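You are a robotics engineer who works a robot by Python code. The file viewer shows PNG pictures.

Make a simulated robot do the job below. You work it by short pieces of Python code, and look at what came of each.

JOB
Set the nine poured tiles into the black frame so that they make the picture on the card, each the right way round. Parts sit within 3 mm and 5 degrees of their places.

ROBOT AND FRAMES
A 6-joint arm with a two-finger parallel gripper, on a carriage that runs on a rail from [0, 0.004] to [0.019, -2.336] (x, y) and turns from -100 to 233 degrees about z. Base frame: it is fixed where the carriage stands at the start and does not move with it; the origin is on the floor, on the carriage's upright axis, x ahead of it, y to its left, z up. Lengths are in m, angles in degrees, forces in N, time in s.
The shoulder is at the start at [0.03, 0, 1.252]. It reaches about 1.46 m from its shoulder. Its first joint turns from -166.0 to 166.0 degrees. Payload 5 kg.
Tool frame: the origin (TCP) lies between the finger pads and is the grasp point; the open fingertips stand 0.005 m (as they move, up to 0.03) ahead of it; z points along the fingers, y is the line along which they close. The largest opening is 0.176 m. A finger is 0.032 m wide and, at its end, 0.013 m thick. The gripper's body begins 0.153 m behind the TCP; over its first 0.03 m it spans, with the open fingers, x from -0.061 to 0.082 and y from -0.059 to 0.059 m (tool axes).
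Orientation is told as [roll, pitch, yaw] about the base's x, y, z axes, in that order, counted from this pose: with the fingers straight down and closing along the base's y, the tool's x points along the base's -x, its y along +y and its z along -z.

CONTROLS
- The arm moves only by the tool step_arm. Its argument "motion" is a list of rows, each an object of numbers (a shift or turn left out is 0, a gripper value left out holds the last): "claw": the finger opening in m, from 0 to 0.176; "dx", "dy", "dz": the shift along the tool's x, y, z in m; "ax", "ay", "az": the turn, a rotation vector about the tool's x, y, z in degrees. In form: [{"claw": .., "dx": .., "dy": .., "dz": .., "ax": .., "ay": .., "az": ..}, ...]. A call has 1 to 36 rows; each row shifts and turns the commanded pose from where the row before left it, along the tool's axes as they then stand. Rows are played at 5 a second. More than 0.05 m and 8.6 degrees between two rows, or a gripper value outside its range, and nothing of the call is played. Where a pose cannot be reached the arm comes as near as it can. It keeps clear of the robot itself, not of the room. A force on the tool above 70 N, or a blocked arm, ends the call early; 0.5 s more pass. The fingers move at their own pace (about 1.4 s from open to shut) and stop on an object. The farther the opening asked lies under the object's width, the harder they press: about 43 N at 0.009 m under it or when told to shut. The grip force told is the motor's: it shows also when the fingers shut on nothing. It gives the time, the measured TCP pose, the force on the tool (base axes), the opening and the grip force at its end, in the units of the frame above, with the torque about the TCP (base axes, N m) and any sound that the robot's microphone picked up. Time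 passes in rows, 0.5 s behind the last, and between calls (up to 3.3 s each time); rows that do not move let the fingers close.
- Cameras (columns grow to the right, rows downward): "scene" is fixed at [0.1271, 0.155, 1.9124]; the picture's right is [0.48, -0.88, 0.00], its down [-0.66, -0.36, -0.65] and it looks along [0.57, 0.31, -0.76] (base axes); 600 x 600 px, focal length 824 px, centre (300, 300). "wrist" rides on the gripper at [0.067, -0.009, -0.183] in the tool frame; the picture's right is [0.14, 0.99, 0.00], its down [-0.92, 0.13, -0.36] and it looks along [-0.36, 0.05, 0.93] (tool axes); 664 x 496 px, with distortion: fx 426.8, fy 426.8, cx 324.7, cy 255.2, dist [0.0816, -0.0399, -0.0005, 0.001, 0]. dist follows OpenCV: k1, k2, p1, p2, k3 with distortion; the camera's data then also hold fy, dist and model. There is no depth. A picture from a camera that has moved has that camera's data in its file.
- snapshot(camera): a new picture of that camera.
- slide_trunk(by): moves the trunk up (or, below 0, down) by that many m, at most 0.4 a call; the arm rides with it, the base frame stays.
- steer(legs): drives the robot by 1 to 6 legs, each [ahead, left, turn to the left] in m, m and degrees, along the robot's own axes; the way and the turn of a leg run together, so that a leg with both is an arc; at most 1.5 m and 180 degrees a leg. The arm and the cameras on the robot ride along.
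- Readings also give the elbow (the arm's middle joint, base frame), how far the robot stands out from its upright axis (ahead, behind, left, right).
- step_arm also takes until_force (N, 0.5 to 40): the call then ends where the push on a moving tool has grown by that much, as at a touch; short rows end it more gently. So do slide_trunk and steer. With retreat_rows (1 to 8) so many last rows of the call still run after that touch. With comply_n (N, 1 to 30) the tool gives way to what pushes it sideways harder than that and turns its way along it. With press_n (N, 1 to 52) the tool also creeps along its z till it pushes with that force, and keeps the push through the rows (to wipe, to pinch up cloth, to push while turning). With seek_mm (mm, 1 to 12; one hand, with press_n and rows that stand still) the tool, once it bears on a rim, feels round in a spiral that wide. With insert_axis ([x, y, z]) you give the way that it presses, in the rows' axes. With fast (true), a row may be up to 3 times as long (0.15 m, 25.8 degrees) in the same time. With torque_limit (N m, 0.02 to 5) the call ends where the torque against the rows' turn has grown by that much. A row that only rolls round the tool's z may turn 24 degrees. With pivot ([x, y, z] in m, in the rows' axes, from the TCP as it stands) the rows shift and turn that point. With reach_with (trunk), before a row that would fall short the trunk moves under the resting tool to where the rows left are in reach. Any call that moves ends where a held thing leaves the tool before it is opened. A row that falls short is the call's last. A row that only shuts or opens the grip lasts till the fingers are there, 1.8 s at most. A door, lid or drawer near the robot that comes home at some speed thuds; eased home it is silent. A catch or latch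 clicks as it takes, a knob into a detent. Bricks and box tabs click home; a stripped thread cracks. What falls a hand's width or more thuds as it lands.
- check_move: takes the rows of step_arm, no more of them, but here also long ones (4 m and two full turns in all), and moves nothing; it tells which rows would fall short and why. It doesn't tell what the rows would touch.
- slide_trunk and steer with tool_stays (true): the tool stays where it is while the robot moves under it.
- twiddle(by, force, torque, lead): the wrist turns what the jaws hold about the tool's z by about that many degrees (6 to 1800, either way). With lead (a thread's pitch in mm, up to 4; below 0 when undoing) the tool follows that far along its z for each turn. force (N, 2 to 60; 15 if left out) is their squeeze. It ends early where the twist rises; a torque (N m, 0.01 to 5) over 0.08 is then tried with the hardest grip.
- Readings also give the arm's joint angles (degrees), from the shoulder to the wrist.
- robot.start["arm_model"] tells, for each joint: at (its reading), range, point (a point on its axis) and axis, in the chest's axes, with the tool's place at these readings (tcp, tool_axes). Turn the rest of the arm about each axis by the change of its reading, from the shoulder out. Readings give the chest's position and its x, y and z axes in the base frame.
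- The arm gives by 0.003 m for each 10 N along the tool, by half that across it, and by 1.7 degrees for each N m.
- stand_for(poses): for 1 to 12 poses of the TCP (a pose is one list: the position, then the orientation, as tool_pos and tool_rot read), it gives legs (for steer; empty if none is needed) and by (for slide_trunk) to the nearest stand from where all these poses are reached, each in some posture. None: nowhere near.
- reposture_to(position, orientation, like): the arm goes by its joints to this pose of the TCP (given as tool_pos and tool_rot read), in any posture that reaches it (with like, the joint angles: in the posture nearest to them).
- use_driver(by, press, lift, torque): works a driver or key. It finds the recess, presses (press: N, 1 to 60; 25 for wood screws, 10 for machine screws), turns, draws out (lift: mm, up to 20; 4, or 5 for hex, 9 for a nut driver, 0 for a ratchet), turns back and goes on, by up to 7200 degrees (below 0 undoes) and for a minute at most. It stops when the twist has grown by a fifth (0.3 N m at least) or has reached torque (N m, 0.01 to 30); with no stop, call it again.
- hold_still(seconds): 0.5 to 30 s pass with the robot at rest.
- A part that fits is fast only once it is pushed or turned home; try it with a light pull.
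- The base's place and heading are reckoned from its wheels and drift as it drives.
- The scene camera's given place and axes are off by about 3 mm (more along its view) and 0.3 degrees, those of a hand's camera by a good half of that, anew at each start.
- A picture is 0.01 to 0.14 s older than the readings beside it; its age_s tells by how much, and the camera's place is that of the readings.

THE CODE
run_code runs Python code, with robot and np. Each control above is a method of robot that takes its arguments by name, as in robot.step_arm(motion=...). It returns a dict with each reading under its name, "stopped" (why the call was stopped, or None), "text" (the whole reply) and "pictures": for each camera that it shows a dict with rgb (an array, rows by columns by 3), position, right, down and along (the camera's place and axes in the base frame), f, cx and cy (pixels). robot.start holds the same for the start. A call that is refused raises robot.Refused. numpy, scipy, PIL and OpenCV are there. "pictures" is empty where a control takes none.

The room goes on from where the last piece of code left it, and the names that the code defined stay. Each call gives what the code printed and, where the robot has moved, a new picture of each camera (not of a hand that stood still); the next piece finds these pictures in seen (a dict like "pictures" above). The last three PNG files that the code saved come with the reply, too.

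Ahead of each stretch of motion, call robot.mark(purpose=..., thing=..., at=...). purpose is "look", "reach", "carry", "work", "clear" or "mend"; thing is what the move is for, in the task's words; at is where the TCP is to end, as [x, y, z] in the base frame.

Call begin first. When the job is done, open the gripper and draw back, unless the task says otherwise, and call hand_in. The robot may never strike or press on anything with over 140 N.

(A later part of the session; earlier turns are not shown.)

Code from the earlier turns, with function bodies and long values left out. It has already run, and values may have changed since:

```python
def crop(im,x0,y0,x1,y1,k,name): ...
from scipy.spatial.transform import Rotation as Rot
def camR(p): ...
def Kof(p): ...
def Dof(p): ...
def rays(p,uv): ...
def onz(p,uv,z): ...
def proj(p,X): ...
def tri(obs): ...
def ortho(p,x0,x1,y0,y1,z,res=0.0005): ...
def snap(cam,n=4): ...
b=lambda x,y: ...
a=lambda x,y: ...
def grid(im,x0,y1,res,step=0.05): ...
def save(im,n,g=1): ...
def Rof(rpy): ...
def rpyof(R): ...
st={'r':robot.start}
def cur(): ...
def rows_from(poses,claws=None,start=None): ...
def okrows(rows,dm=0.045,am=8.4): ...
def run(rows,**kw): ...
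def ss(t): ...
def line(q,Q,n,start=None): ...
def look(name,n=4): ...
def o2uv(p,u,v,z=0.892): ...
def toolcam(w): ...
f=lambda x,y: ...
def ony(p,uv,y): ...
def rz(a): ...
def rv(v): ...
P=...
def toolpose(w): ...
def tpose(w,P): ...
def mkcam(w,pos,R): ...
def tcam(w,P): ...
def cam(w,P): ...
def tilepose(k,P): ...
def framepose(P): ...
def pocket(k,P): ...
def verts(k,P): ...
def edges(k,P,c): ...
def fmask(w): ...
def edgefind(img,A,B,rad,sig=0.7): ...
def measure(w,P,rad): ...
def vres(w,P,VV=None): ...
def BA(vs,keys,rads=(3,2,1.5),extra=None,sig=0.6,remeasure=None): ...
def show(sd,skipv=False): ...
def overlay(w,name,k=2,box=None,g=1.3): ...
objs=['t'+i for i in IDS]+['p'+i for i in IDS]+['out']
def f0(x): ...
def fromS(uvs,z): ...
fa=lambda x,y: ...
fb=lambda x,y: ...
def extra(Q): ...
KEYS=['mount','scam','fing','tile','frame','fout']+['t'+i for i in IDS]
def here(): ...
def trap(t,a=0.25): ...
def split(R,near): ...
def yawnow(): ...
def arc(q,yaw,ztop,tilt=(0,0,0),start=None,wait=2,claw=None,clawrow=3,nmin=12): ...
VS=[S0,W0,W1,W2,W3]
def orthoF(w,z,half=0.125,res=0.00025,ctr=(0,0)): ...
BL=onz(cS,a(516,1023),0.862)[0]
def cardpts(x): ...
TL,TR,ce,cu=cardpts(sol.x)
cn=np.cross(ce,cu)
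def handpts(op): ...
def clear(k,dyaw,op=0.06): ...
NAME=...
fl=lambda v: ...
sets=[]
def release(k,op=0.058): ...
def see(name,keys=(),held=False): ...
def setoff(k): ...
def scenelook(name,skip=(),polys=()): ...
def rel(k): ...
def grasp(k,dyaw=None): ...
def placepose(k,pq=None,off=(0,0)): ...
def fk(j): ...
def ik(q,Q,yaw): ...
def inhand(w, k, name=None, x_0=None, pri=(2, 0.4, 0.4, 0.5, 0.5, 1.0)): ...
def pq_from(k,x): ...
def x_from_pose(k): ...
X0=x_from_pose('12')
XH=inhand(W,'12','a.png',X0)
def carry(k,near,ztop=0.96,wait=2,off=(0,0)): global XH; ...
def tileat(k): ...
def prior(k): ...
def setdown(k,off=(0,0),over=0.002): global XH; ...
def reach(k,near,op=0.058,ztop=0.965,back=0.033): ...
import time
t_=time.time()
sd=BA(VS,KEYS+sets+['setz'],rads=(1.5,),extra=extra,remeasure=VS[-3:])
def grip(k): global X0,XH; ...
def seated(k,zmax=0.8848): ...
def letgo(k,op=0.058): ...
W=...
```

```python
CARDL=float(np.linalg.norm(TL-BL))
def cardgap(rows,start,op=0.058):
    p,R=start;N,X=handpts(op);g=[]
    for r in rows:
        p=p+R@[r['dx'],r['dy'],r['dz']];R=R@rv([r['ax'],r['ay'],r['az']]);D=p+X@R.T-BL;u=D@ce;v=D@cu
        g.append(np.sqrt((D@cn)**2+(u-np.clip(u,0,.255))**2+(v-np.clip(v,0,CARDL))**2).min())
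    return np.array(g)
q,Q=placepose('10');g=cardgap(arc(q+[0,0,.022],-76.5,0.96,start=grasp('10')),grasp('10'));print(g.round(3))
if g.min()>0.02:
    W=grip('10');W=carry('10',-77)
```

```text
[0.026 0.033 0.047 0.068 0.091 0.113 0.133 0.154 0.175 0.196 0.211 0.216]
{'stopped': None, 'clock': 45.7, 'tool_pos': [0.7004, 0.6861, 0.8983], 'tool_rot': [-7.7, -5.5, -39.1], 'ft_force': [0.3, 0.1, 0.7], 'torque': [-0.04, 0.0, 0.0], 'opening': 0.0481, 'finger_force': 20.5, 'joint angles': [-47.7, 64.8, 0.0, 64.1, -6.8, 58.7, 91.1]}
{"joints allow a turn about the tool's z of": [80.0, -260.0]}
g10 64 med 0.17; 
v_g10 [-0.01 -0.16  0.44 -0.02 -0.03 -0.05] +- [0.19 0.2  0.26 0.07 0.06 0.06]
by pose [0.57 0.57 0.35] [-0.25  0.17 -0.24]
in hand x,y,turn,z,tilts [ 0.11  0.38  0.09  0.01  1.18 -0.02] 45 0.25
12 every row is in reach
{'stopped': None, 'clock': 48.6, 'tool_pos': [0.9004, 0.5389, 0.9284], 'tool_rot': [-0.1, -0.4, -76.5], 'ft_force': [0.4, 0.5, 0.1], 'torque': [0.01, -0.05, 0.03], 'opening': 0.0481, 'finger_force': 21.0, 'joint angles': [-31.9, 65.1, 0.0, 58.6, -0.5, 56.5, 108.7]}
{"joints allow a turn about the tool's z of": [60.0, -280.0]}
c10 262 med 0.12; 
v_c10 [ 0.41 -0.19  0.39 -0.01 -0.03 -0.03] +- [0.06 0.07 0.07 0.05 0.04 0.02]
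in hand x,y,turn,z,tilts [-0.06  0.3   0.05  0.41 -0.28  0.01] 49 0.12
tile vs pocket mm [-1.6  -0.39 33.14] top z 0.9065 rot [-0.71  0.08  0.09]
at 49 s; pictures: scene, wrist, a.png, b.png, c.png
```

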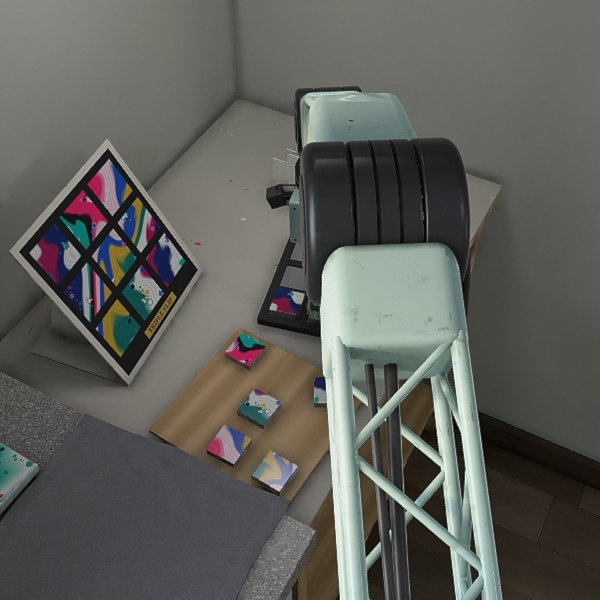

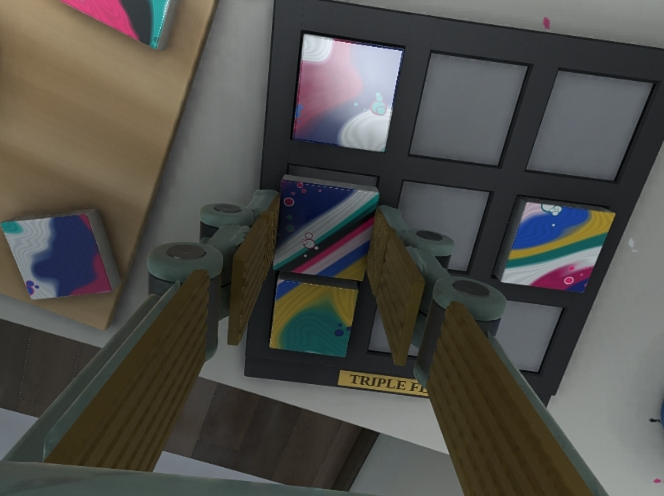

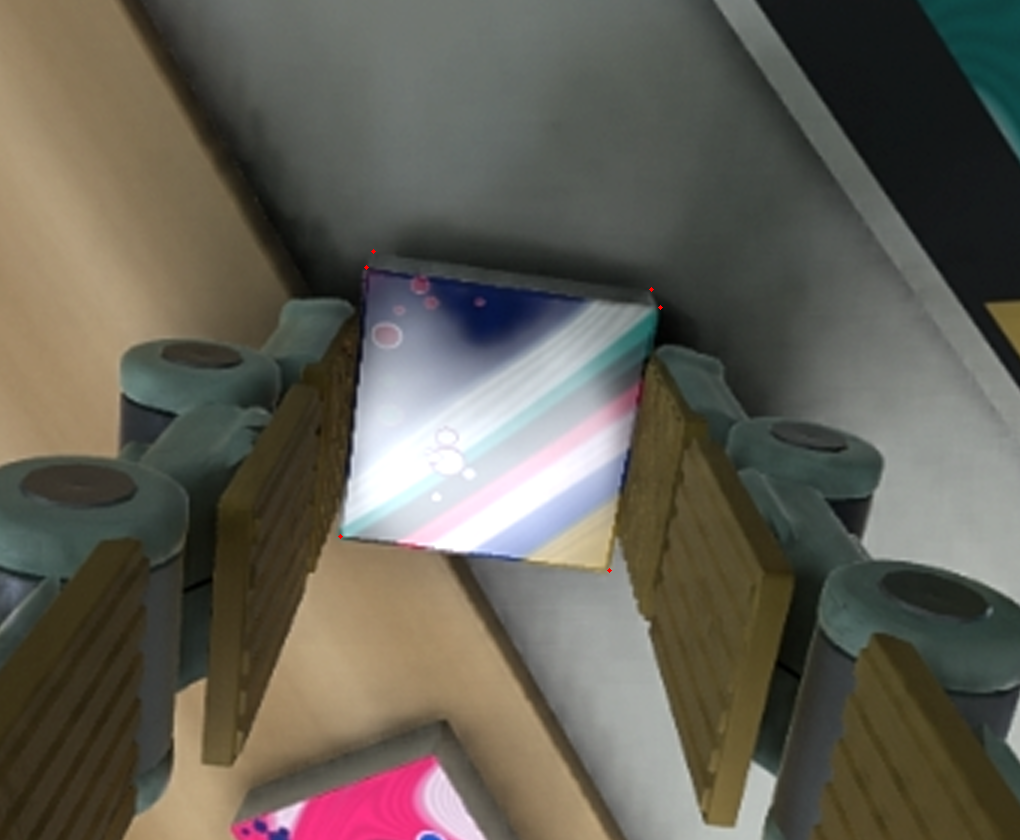

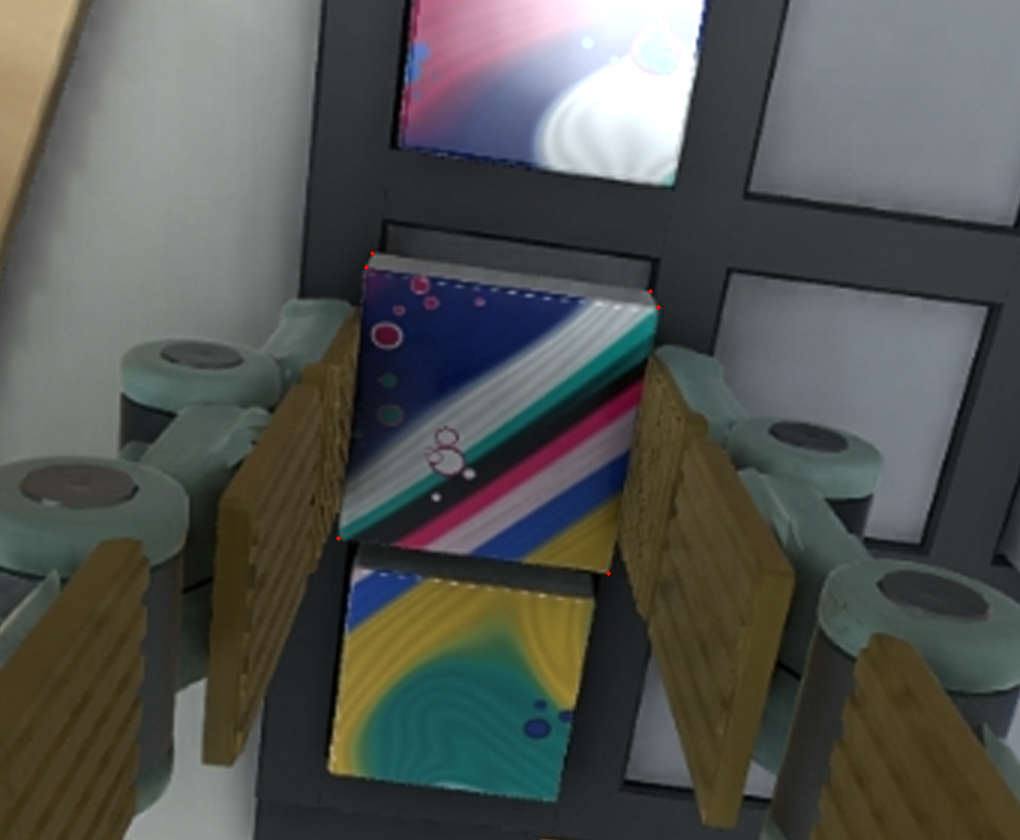

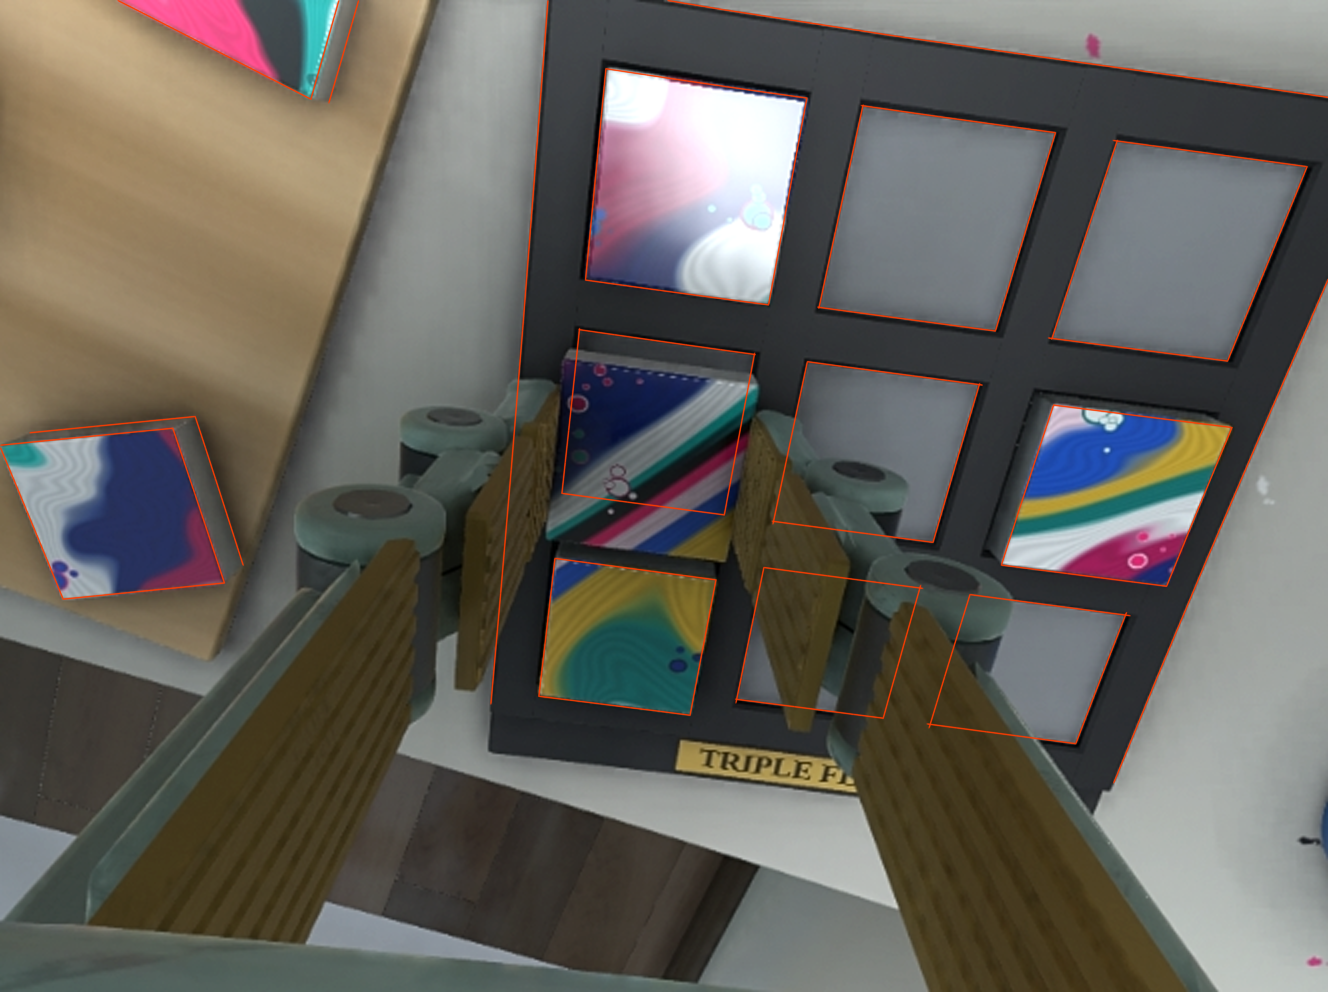

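```python
W=setdown('10')
if seated('10'):
    letgo('10');W=reach('22',28)
```

```text
aim [0.9012 0.5395 0.9033]
{'stopped': "stopped in row 7: the force on the tool changed by as much as was asked; the commanded pose now lies on the row's line, as far along as the tool got", 'clock': 50.4, 'tool_pos': [0.9015, 0.5405, 0.9089], 'tool_rot': [0.3, 0.1, -76.8], 'ft_force': [0.1, 0.4, -0.4], 'torque': [-0.03, 0.03, 0.01], 'opening': 0.0481, 'finger_force': 21.0, 'joint angles': [-31.8, 66.2, 0.0, 58.6, 0.0, 55.0, 108.7]}
{"joints allow a turn about the tool's z of": [60.0, -280.0], 'stopped in row 7': "the force on the tool changed by as much as was asked; the commanded pose now lies on the row's line, as far along as the tool got"}
d10 236 med 0.16; 
v_d10 [ 0.09 -0.47 -0.58 -0.01  0.04 -0.11] +- [0.05 0.06 0.07 0.05 0.04 0.02]
in hand x,y,turn,z,tilts [-0.09  0.23  0.07  0.44 -0.3   0.02] 51 0.12
tile vs pocket mm [ 0.49  0.47 12.87] top z 0.8862 rot [-0.21 -0.19 -0.3 ]
at 50 s; pictures: scene, wrist, b.png
```

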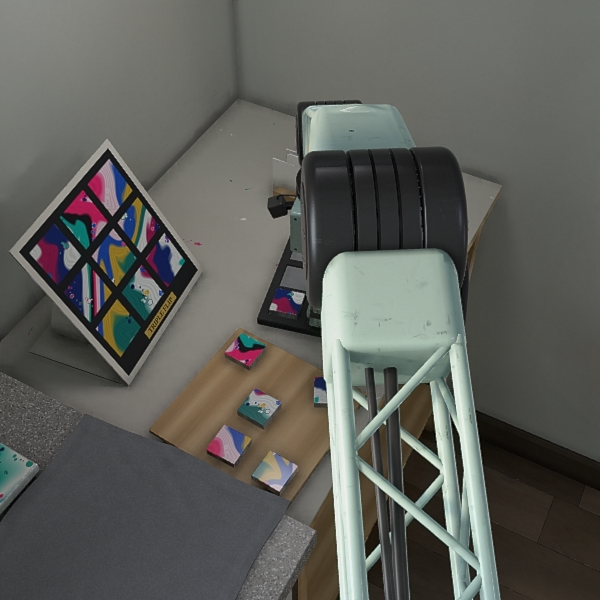

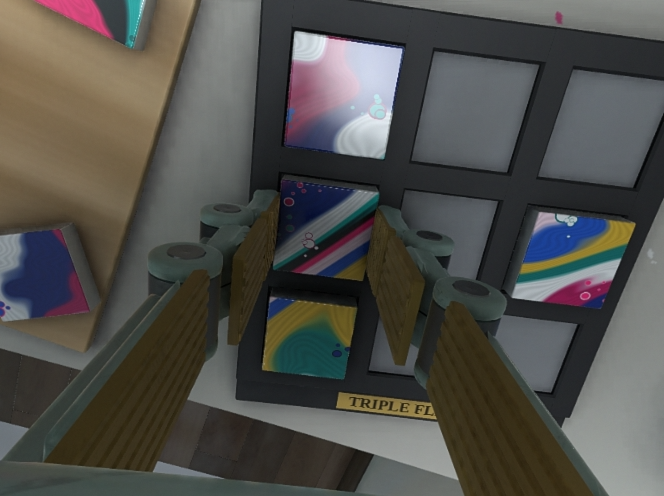

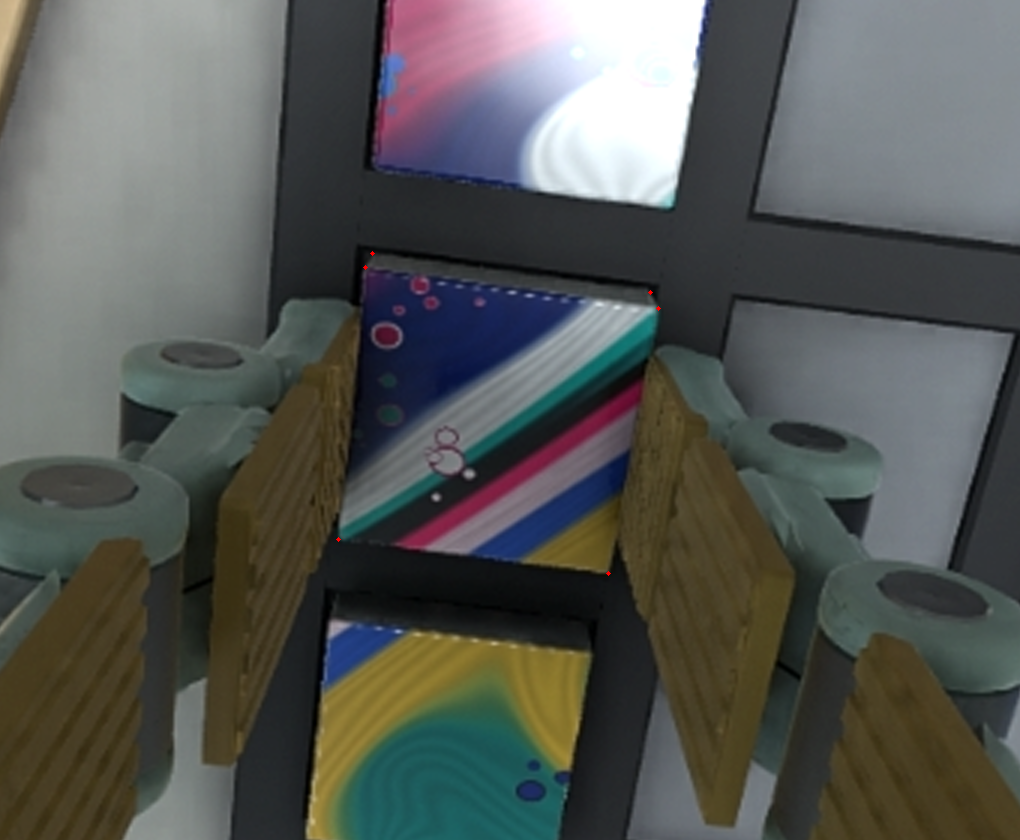

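```python
def perobj(w):
    r=vres(w,P);i0=0
    for o,ob in w['obs'].items():
        print(o,len(ob),np.median(abs(r[i0:i0+len(ob)])).round(2),end='; ');i0+=len(ob)
    print()
perobj(W)
def nudge(k,off=(0,0),over=0.002,name='e'):
    global XH
    q,Q=placepose(k,pq_from(k,(XH+X0)/2),off);q=q-[0,0,over];s0=here();n=max(3,int(np.ceil((s0[0][2]-q[2])/0.001)));po=[]
    for i in range(1,n+1):
        p=s0[0]+(q-s0[0])*min(1,i/2);p[2]=s0[0][2]+(q[2]-s0[0][2])*i/n;po.append((p,s0[1]))
    run(rows_from(po,start=s0),until_force=4)
    w=see(name+k,held=True);XH=inhand(w,k,'b.png',X0);tileat(k);return w
W=nudge('10');perobj(W)
```

```text
t01 8 0.39; t22 27 0.25; p01 32 0.07; p02 28 0.15; p11 13 0.14; p21 3 0.07; p22 7 0.13; out 34 0.1; s20 32 0.2; s12 30 0.34; s00 22 0.37; 
{'stopped': "stopped in row 5: the force on the tool changed by as much as was asked; the commanded pose now lies on the row's line, as far along as the tool got", 'clock': 51.9, 'tool_pos': [0.9018, 0.5389, 0.9058], 'tool_rot': [0.4, 0.1, -76.8], 'ft_force': [0.7, 0.8, 0.7], 'torque': [0.01, 0.0, 0.03], 'opening': 0.0481, 'finger_force': 20.7, 'joint angles': [-31.7, 66.3, 0.0, 58.8, 0.0, 54.7, 108.7]}
{"joints allow a turn about the tool's z of": [60.0, -280.0], 'stopped in row 5': "the force on the tool changed by as much as was asked; the commanded pose now lies on the row's line, as far along as the tool got"}
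e10 232 med 0.16; 
v_e10 [ 0.01 -0.26  0.53 -0.02  0.01 -0.1 ] +- [0.05 0.05 0.07 0.05 0.04 0.02]
in hand x,y,turn,z,tilts [-0.09  0.17  0.11  0.4  -0.11  0.02] 48 0.12
tile vs pocket mm [ 0.46 -0.65 10.82] top z 0.8842 rot [-0.02 -0.25 -0.3 ]
t01 9 0.21; t22 24 0.25; p01 32 0.08; p02 27 0.14; p11 13 0.11; p21 2 0.08; p22 9 0.16; out 31 0.1; s20 32 0.23; s12 30 0.41; s00 23 0.4;
at 52 s; pictures: scene, wrist, b.png
```

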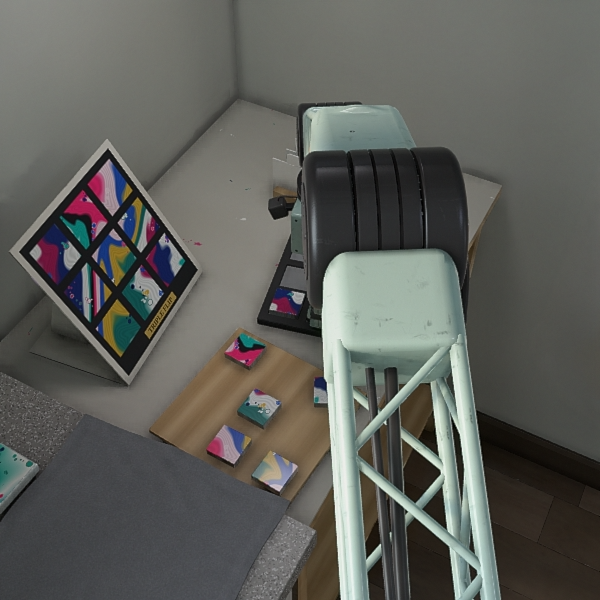

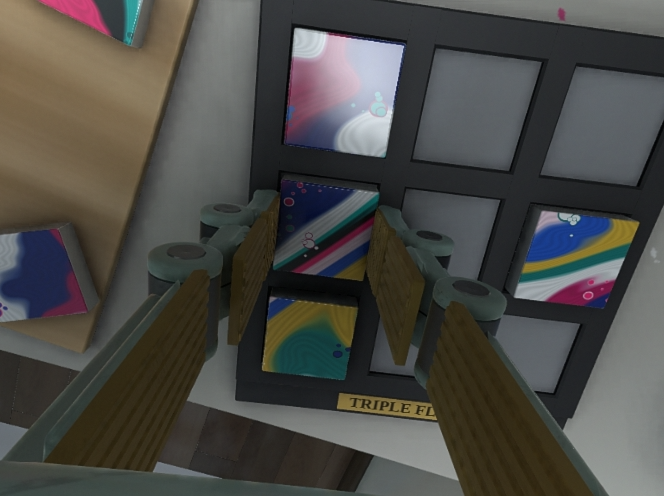

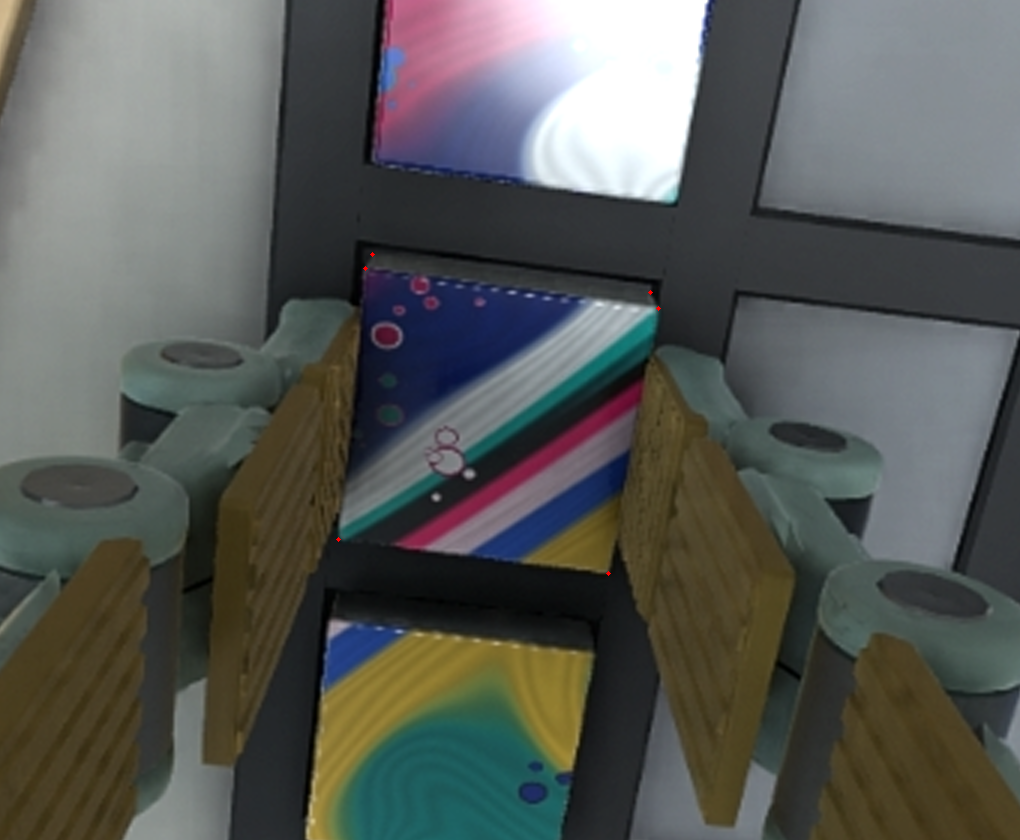

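```python
SETZ=0.8835
def setdown(k,off=(0,0),over=0.002):
    global XH
    x=(XH+X0)/2;q,Q=placepose(k,pq_from(k,x),off);q=q-[0,0,over];s0=here()
    h=s0[0][2]-q[2];v=Rot.from_matrix(Q@s0[1].T).as_rotvec();po=[]
    hs=list(np.linspace(h,0.0105,4)[1:])+[0.008,0.0065,0.0053,0.0041,0.0028,0.0014,0]
    for i,d in enumerate(hs):
        t=ss((i+1)/3);p=s0[0]+(q-s0[0])*t;p[2]=q[2]+d;po.append((p,Rot.from_rotvec(v*t).as_matrix()@s0[1]))
    print('aim',q.round(4))
    run(rows_from(po,start=s0),until_force=3.5)
    w=see('d'+k,held=True);XH=inhand(w,k,'b.png',X0);tileat(k);return w
letgo('10');W=reach('22',28)
```

```text
{'stopped': None, 'clock': 53.7, 'tool_pos': [0.9019, 0.5393, 0.9353], 'tool_rot': [0.4, 0.1, -76.8], 'ft_force': [0.5, 0.9, 1.0], 'torque': [0.0, -0.04, 0.03], 'opening': 0.058, 'finger_force': 0.1, 'joint angles': [-31.7, 64.5, 0.0, 59.0, 0.0, 56.2, 108.7]}
{"joints allow a turn about the tool's z of": [60.0, -280.0]}
r10 284 med 0.13; 
s10 [901.45 539.41  13.71] +- [0.13 0.12 0.38]
v_r10 [-0.25 -1.05  0.54 -0.01  0.   -0.05] +- [0.07 0.08 0.07 0.05 0.04 0.02]
set 10 off (right, up) mm [ 0.2  -0.67] deg 0.25 z [884.46]
17 every row is in reach
{'stopped': None, 'clock': 57.4, 'tool_pos': [0.7742, 0.4624, 0.9375], 'tool_rot': [0.1, 8.1, 27.8], 'ft_force': [0.1, 0.0, -0.3], 'torque': [-0.01, -0.02, -0.02], 'opening': 0.058, 'finger_force': 0.1, 'joint angles': [-31.7, 56.3, 0.0, 79.8, 0.7, 51.9, 3.3]}
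{"joints allow a turn about the tool's z of": [170.0, -170.0]}
h22 140 med 0.17; 
v_h22 [ 0.7   0.23 -0.11 -0.   -0.   -0.04] +- [0.13 0.1  0.13 0.07 0.05 0.03]
t02 33 0.08; t11 8 0.17; t21 40 0.11; t22 21 0.82;
at 57 s; pictures: scene, wrist, a.png, b.png
```

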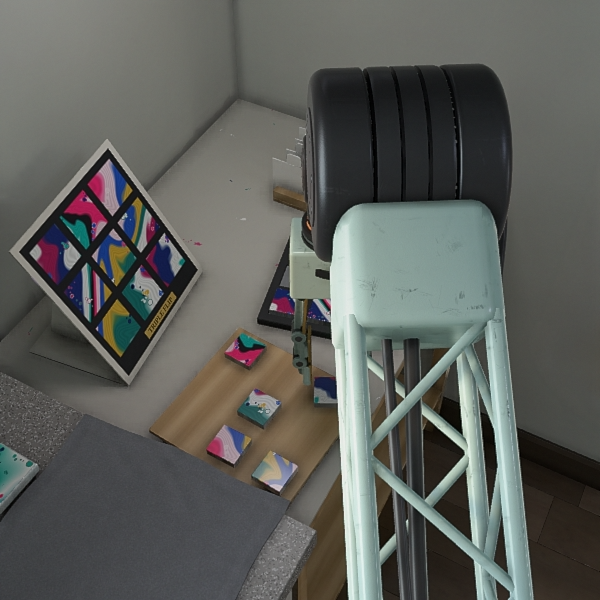

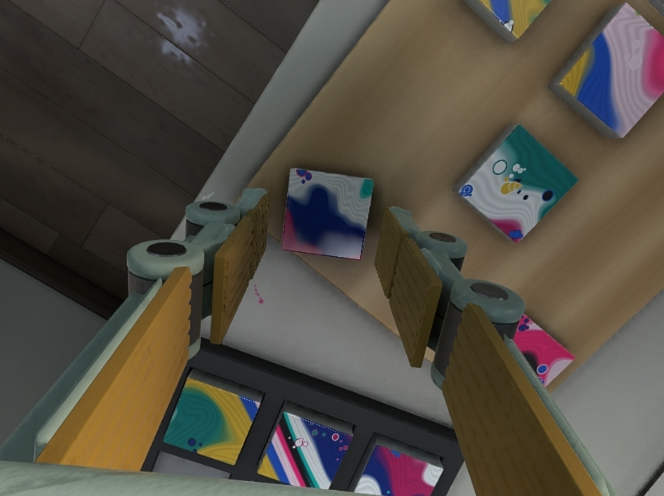

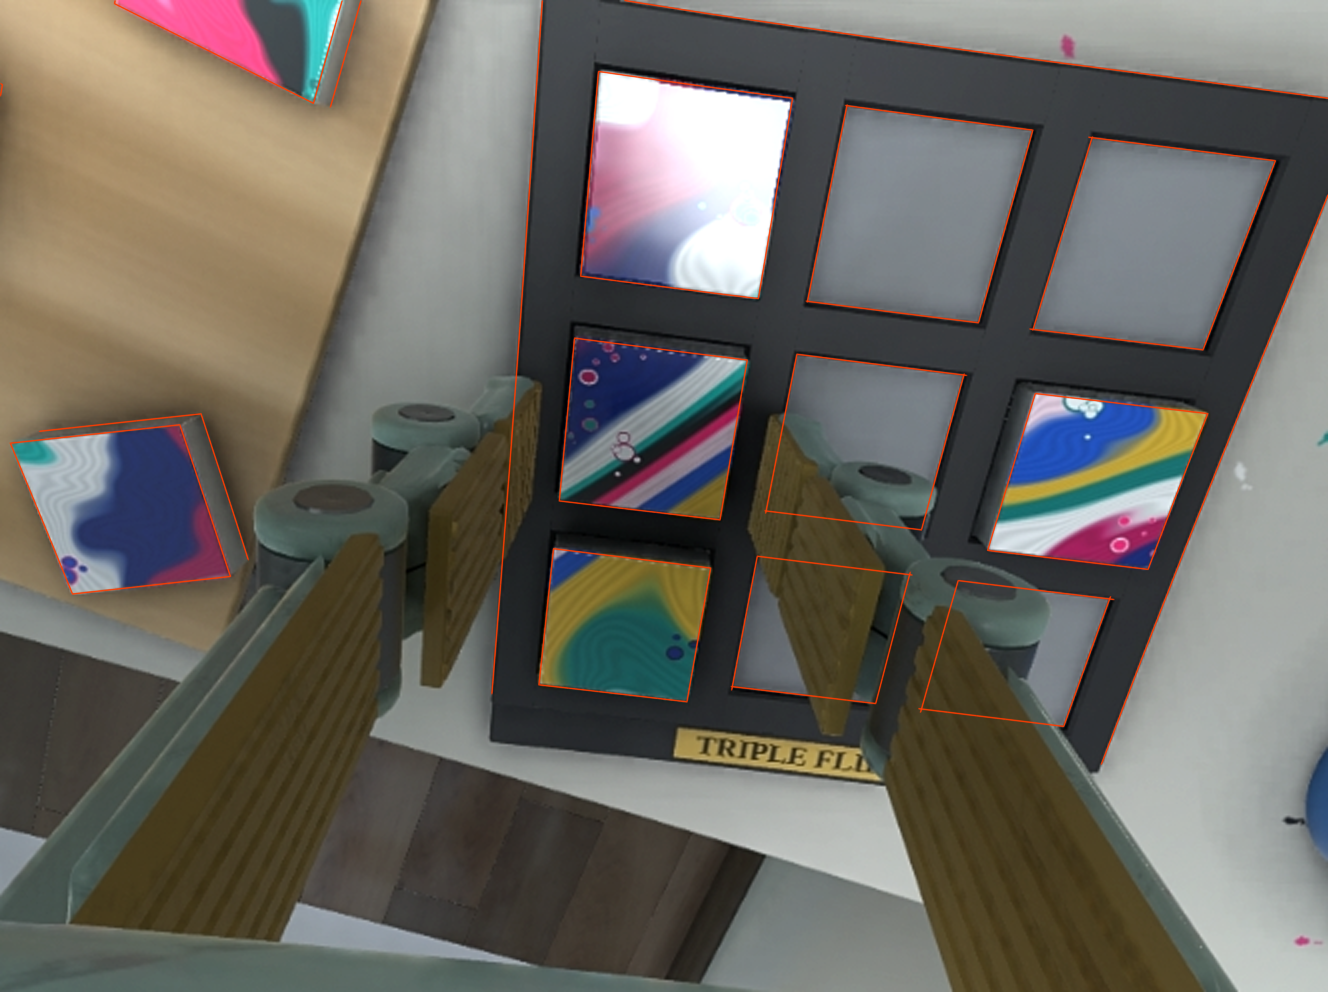

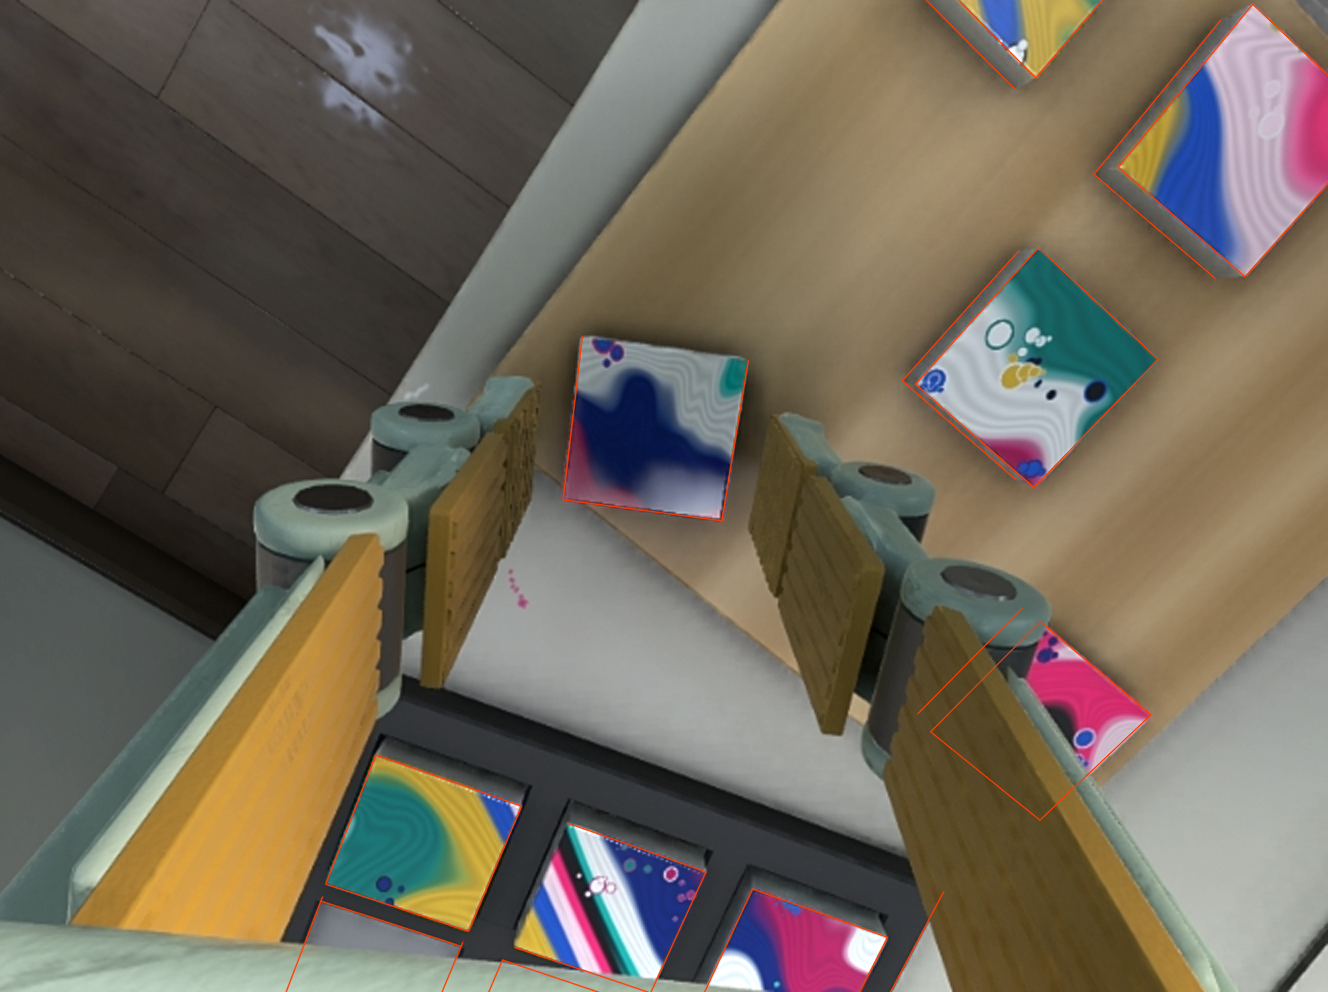

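```python
def precheck(k,near):
    g=grasp(k);q,Q=placepose(k);tv,yaw=split(Q,near)
    rows=rows_from([g],start=here())+arc(q+[0,0,.022],yaw,0.96,tv,start=g)+rows_from([(q-[0,0,.003],Q)],start=(q+[0,0,.022],Q))
    t=robot.check_move(motion=rows)['text'];print(len(rows),t,'card gap',cardgap(rows,here()).min().round(3));return t.startswith('every row')
if precheck('22',193):
    W=grip('22');W=carry('22',193,off=(0,-0.0003))
```

```text
31 every row is in reach card gap 0.238
{'stopped': None, 'clock': 59.2, 'tool_pos': [0.7697, 0.4617, 0.9045], 'tool_rot': [0.0, 8.2, 27.7], 'ft_force': [0.5, 0.2, 0.1], 'torque': [0.0, 0.02, -0.01], 'opening': 0.0482, 'finger_force': 21.8, 'joint angles': [-31.9, 58.1, 0.0, 80.7, 0.6, 49.4, 3.5]}
{"joints allow a turn about the tool's z of": [170.0, -170.0]}
g22 66 med 0.15; 
v_g22 [-0.13  0.37  0.37  0.03 -0.01  0.06] +- [0.12 0.1  0.17 0.07 0.06 0.04]
by pose [-0.14  0.47 -0.5 ] [-0.07  0.16 -0.15]
in hand x,y,turn,z,tilts [ 0.52  0.09 -0.1  -0.33 -0.05  0.38] 46 0.15
29 every row is in reach
{'stopped': None, 'clock': 65.5, 'tool_pos': [1.0388, 0.5064, 0.9286], 'tool_rot': [-0.1, 8.2, -166.6], 'ft_force': [0.0, -0.3, 0.3], 'torque': [-0.01, 0.01, -0.01], 'opening': 0.0482, 'finger_force': 21.2, 'joint angles': [-27.2, 72.4, 0.0, 41.2, -2.2, 58.4, -165.2]}
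{"joints allow a turn about the tool's z of": [330.0, 0.0]}
c22 159 med 0.12; 
v_c22 [-0.11 -1.16 -0.22 -0.1  -0.02 -0.02] +- [0.09 0.11 0.16 0.05 0.06 0.03]
in hand x,y,turn,z,tilts [-0.7  -0.09  0.08 -0.44 -0.04  0.05] 37 0.21
tile vs pocket mm [-0.41 -1.58 31.36] top z 0.9047 rot [-0.02 -0.21  0.03]
at 65 s; pictures: scene, wrist, a.png, b.png, c.png
```

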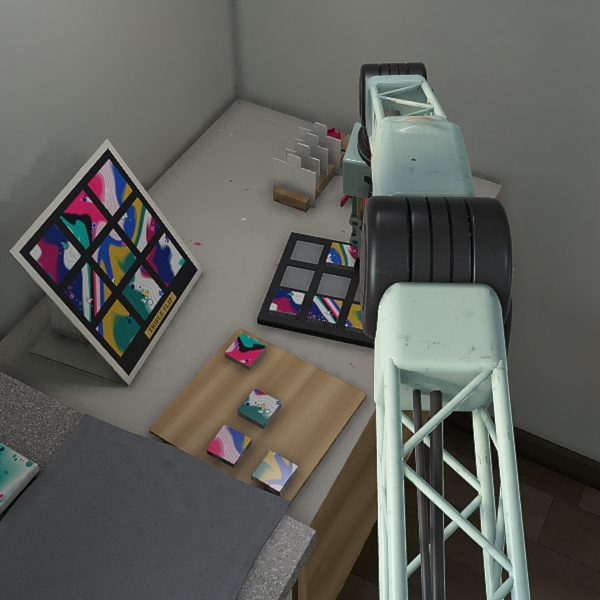

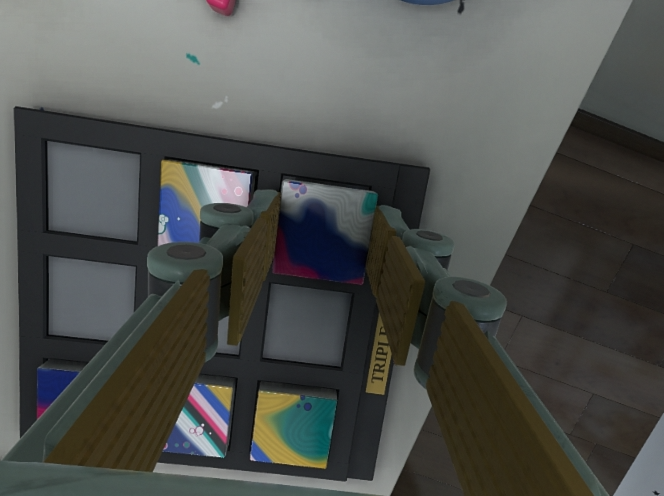

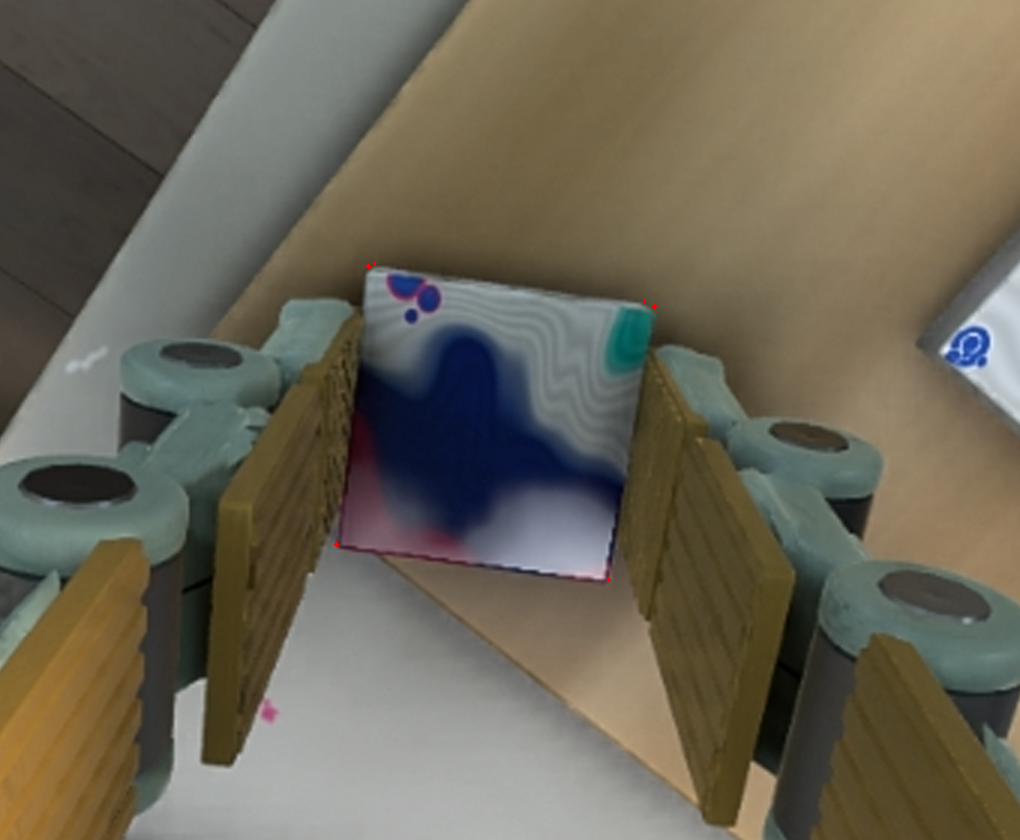

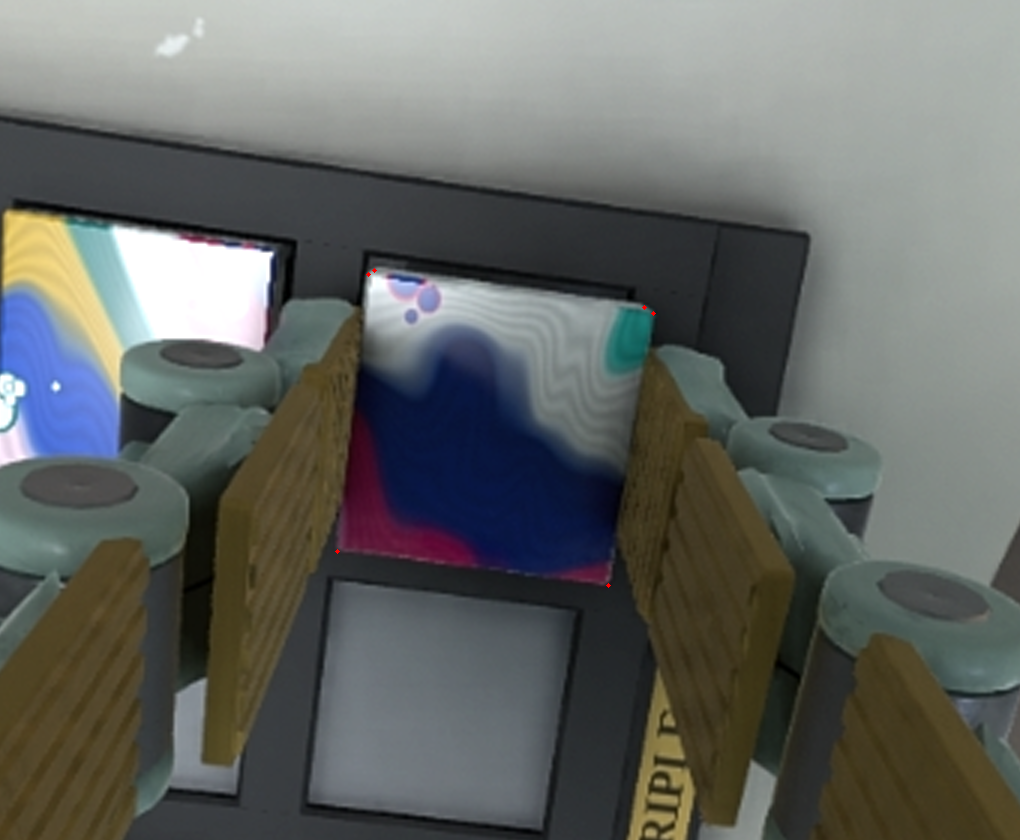

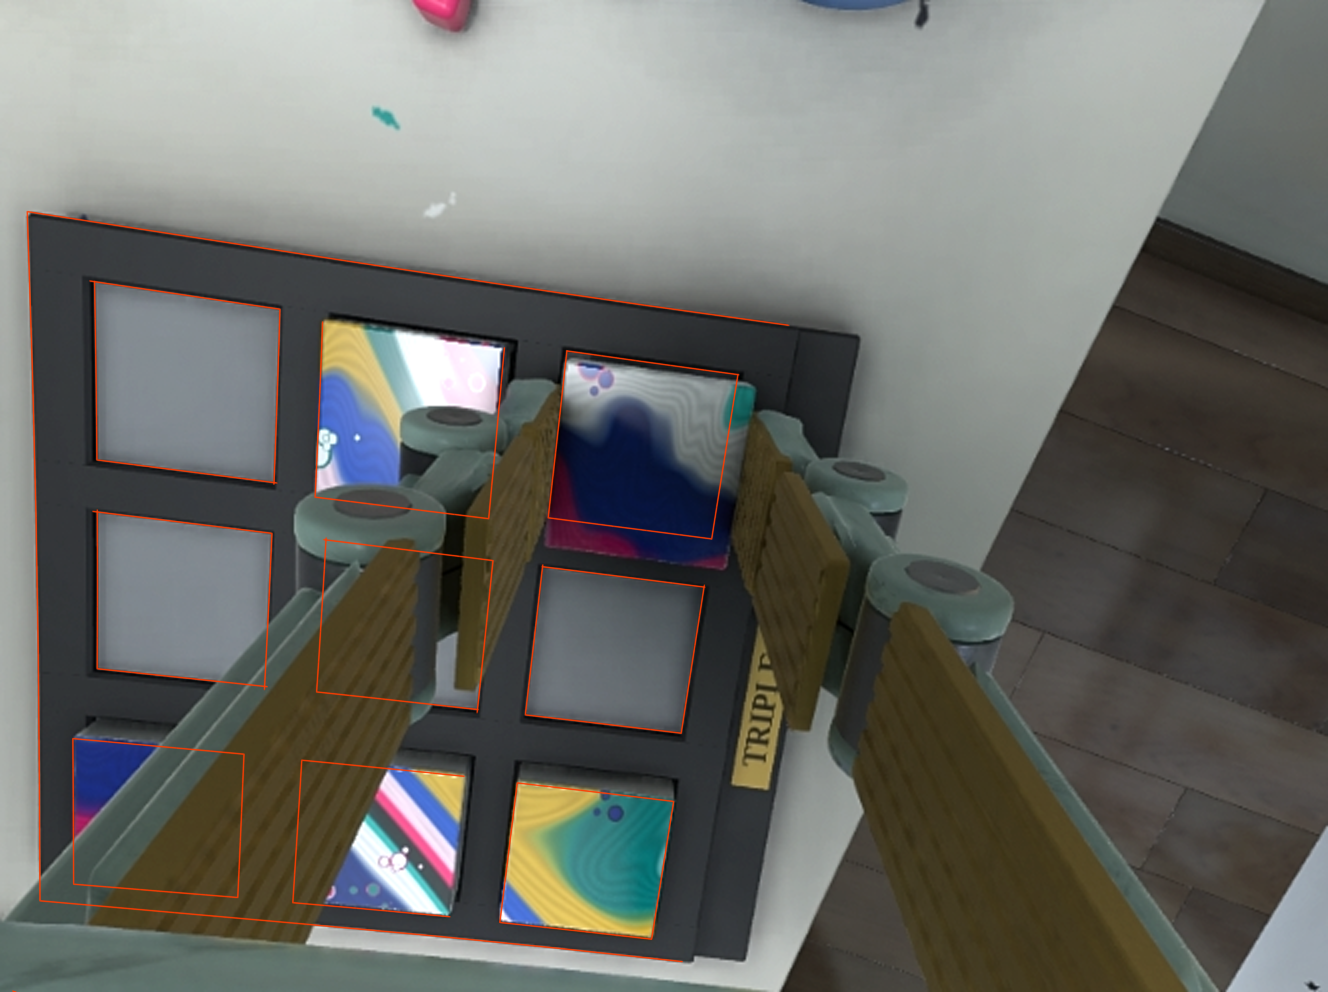

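```python
sd=BA(VS,KEYS+sets+['setz'],rads=(1.5,),extra=extra,remeasure=VS[-3:]);print(P['mount'].round(2),P['frame'].round(2),P['v_c22'].round(2))
for k in sets:setoff(k[1:])
XH[0]=0.1;tileat('22')
W=setdown('22',off=(0,-0.0003));print(seated('22'))
```

```text
S0 611 med 0.12; start 413 med 0.09; h1 374 med 0.11; h2 188 med 0.15; g20 119 med 0.14; c20 221 med 0.07; r20 252 med 0.07; h12 153 med 0.18; S2 486 med 0.12; c12 156 med 0.07; r12 183 med 0.09; h00 266 med 0.13; c00 156 med 0.09; r00 199 med 0.09; h10 145 med 0.19; c10 262 med 0.09; r10 284 med 0.09; h22 140 med 0.13; c22 159 med 0.10; 
[ 0.34  0.79  0.07  0.17  0.07 -0.02] [963.19 555.1  874.03  13.49  63.89  49.27   2.13] [-0.1  -0.8  -0.24 -0.06 -0.01  0.  ]
set 20 off (right, up) mm [ 0.05 -0.01] deg -0.43 z [884.7]
set 12 off (right, up) mm [0.11 0.25] deg 0.2 z [884.7]
set 00 off (right, up) mm [ 0.04 -0.41] deg 0.23 z [884.7]
set 10 off (right, up) mm [ 0.25 -0.63] deg 0.06 z [884.7]
tile vs pocket mm [ 0.53 -1.54 30.66] top z 0.9047 rot [ 0.03 -0.21  0.01]
aim [1.0379 0.507  0.9056]
{'stopped': "stopped in row 10: the force on the tool changed by as much as was asked; the commanded pose now lies on the row's line, as far along as the tool got", 'clock': 68.0, 'tool_pos': [1.0378, 0.5063, 0.9089], 'tool_rot': [-0.1, 8.4, -166.7], 'ft_force': [-0.1, -0.2, 0.0], 'torque': [-0.01, -0.02, 0.02], 'opening': 0.0482, 'finger_force': 21.1, 'joint angles': [-27.3, 73.4, 0.0, 41.3, -2.3, 57.3, -165.0]}
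{"joints allow a turn about the tool's z of": [330.0, 0.0], 'stopped in row 10': "the force on the tool changed by as much as was asked; the commanded pose now lies on the row's line, as far along as the tool got"}
d22 129 med 0.09; 
v_d22 [-1.03  0.03  0.26 -0.02  0.01  0.06] +- [0.08 0.1  0.15 0.06 0.07 0.03]
in hand x,y,turn,z,tilts [-0.74 -0.13  0.03 -0.21 -0.04  0.63] 45 0.24
tile vs pocket mm [-1.03  0.23 11.91] top z 0.8859 rot [ 0.07  0.31 -0.04]
False
at 68 s; pictures: scene, wrist, b.png
```

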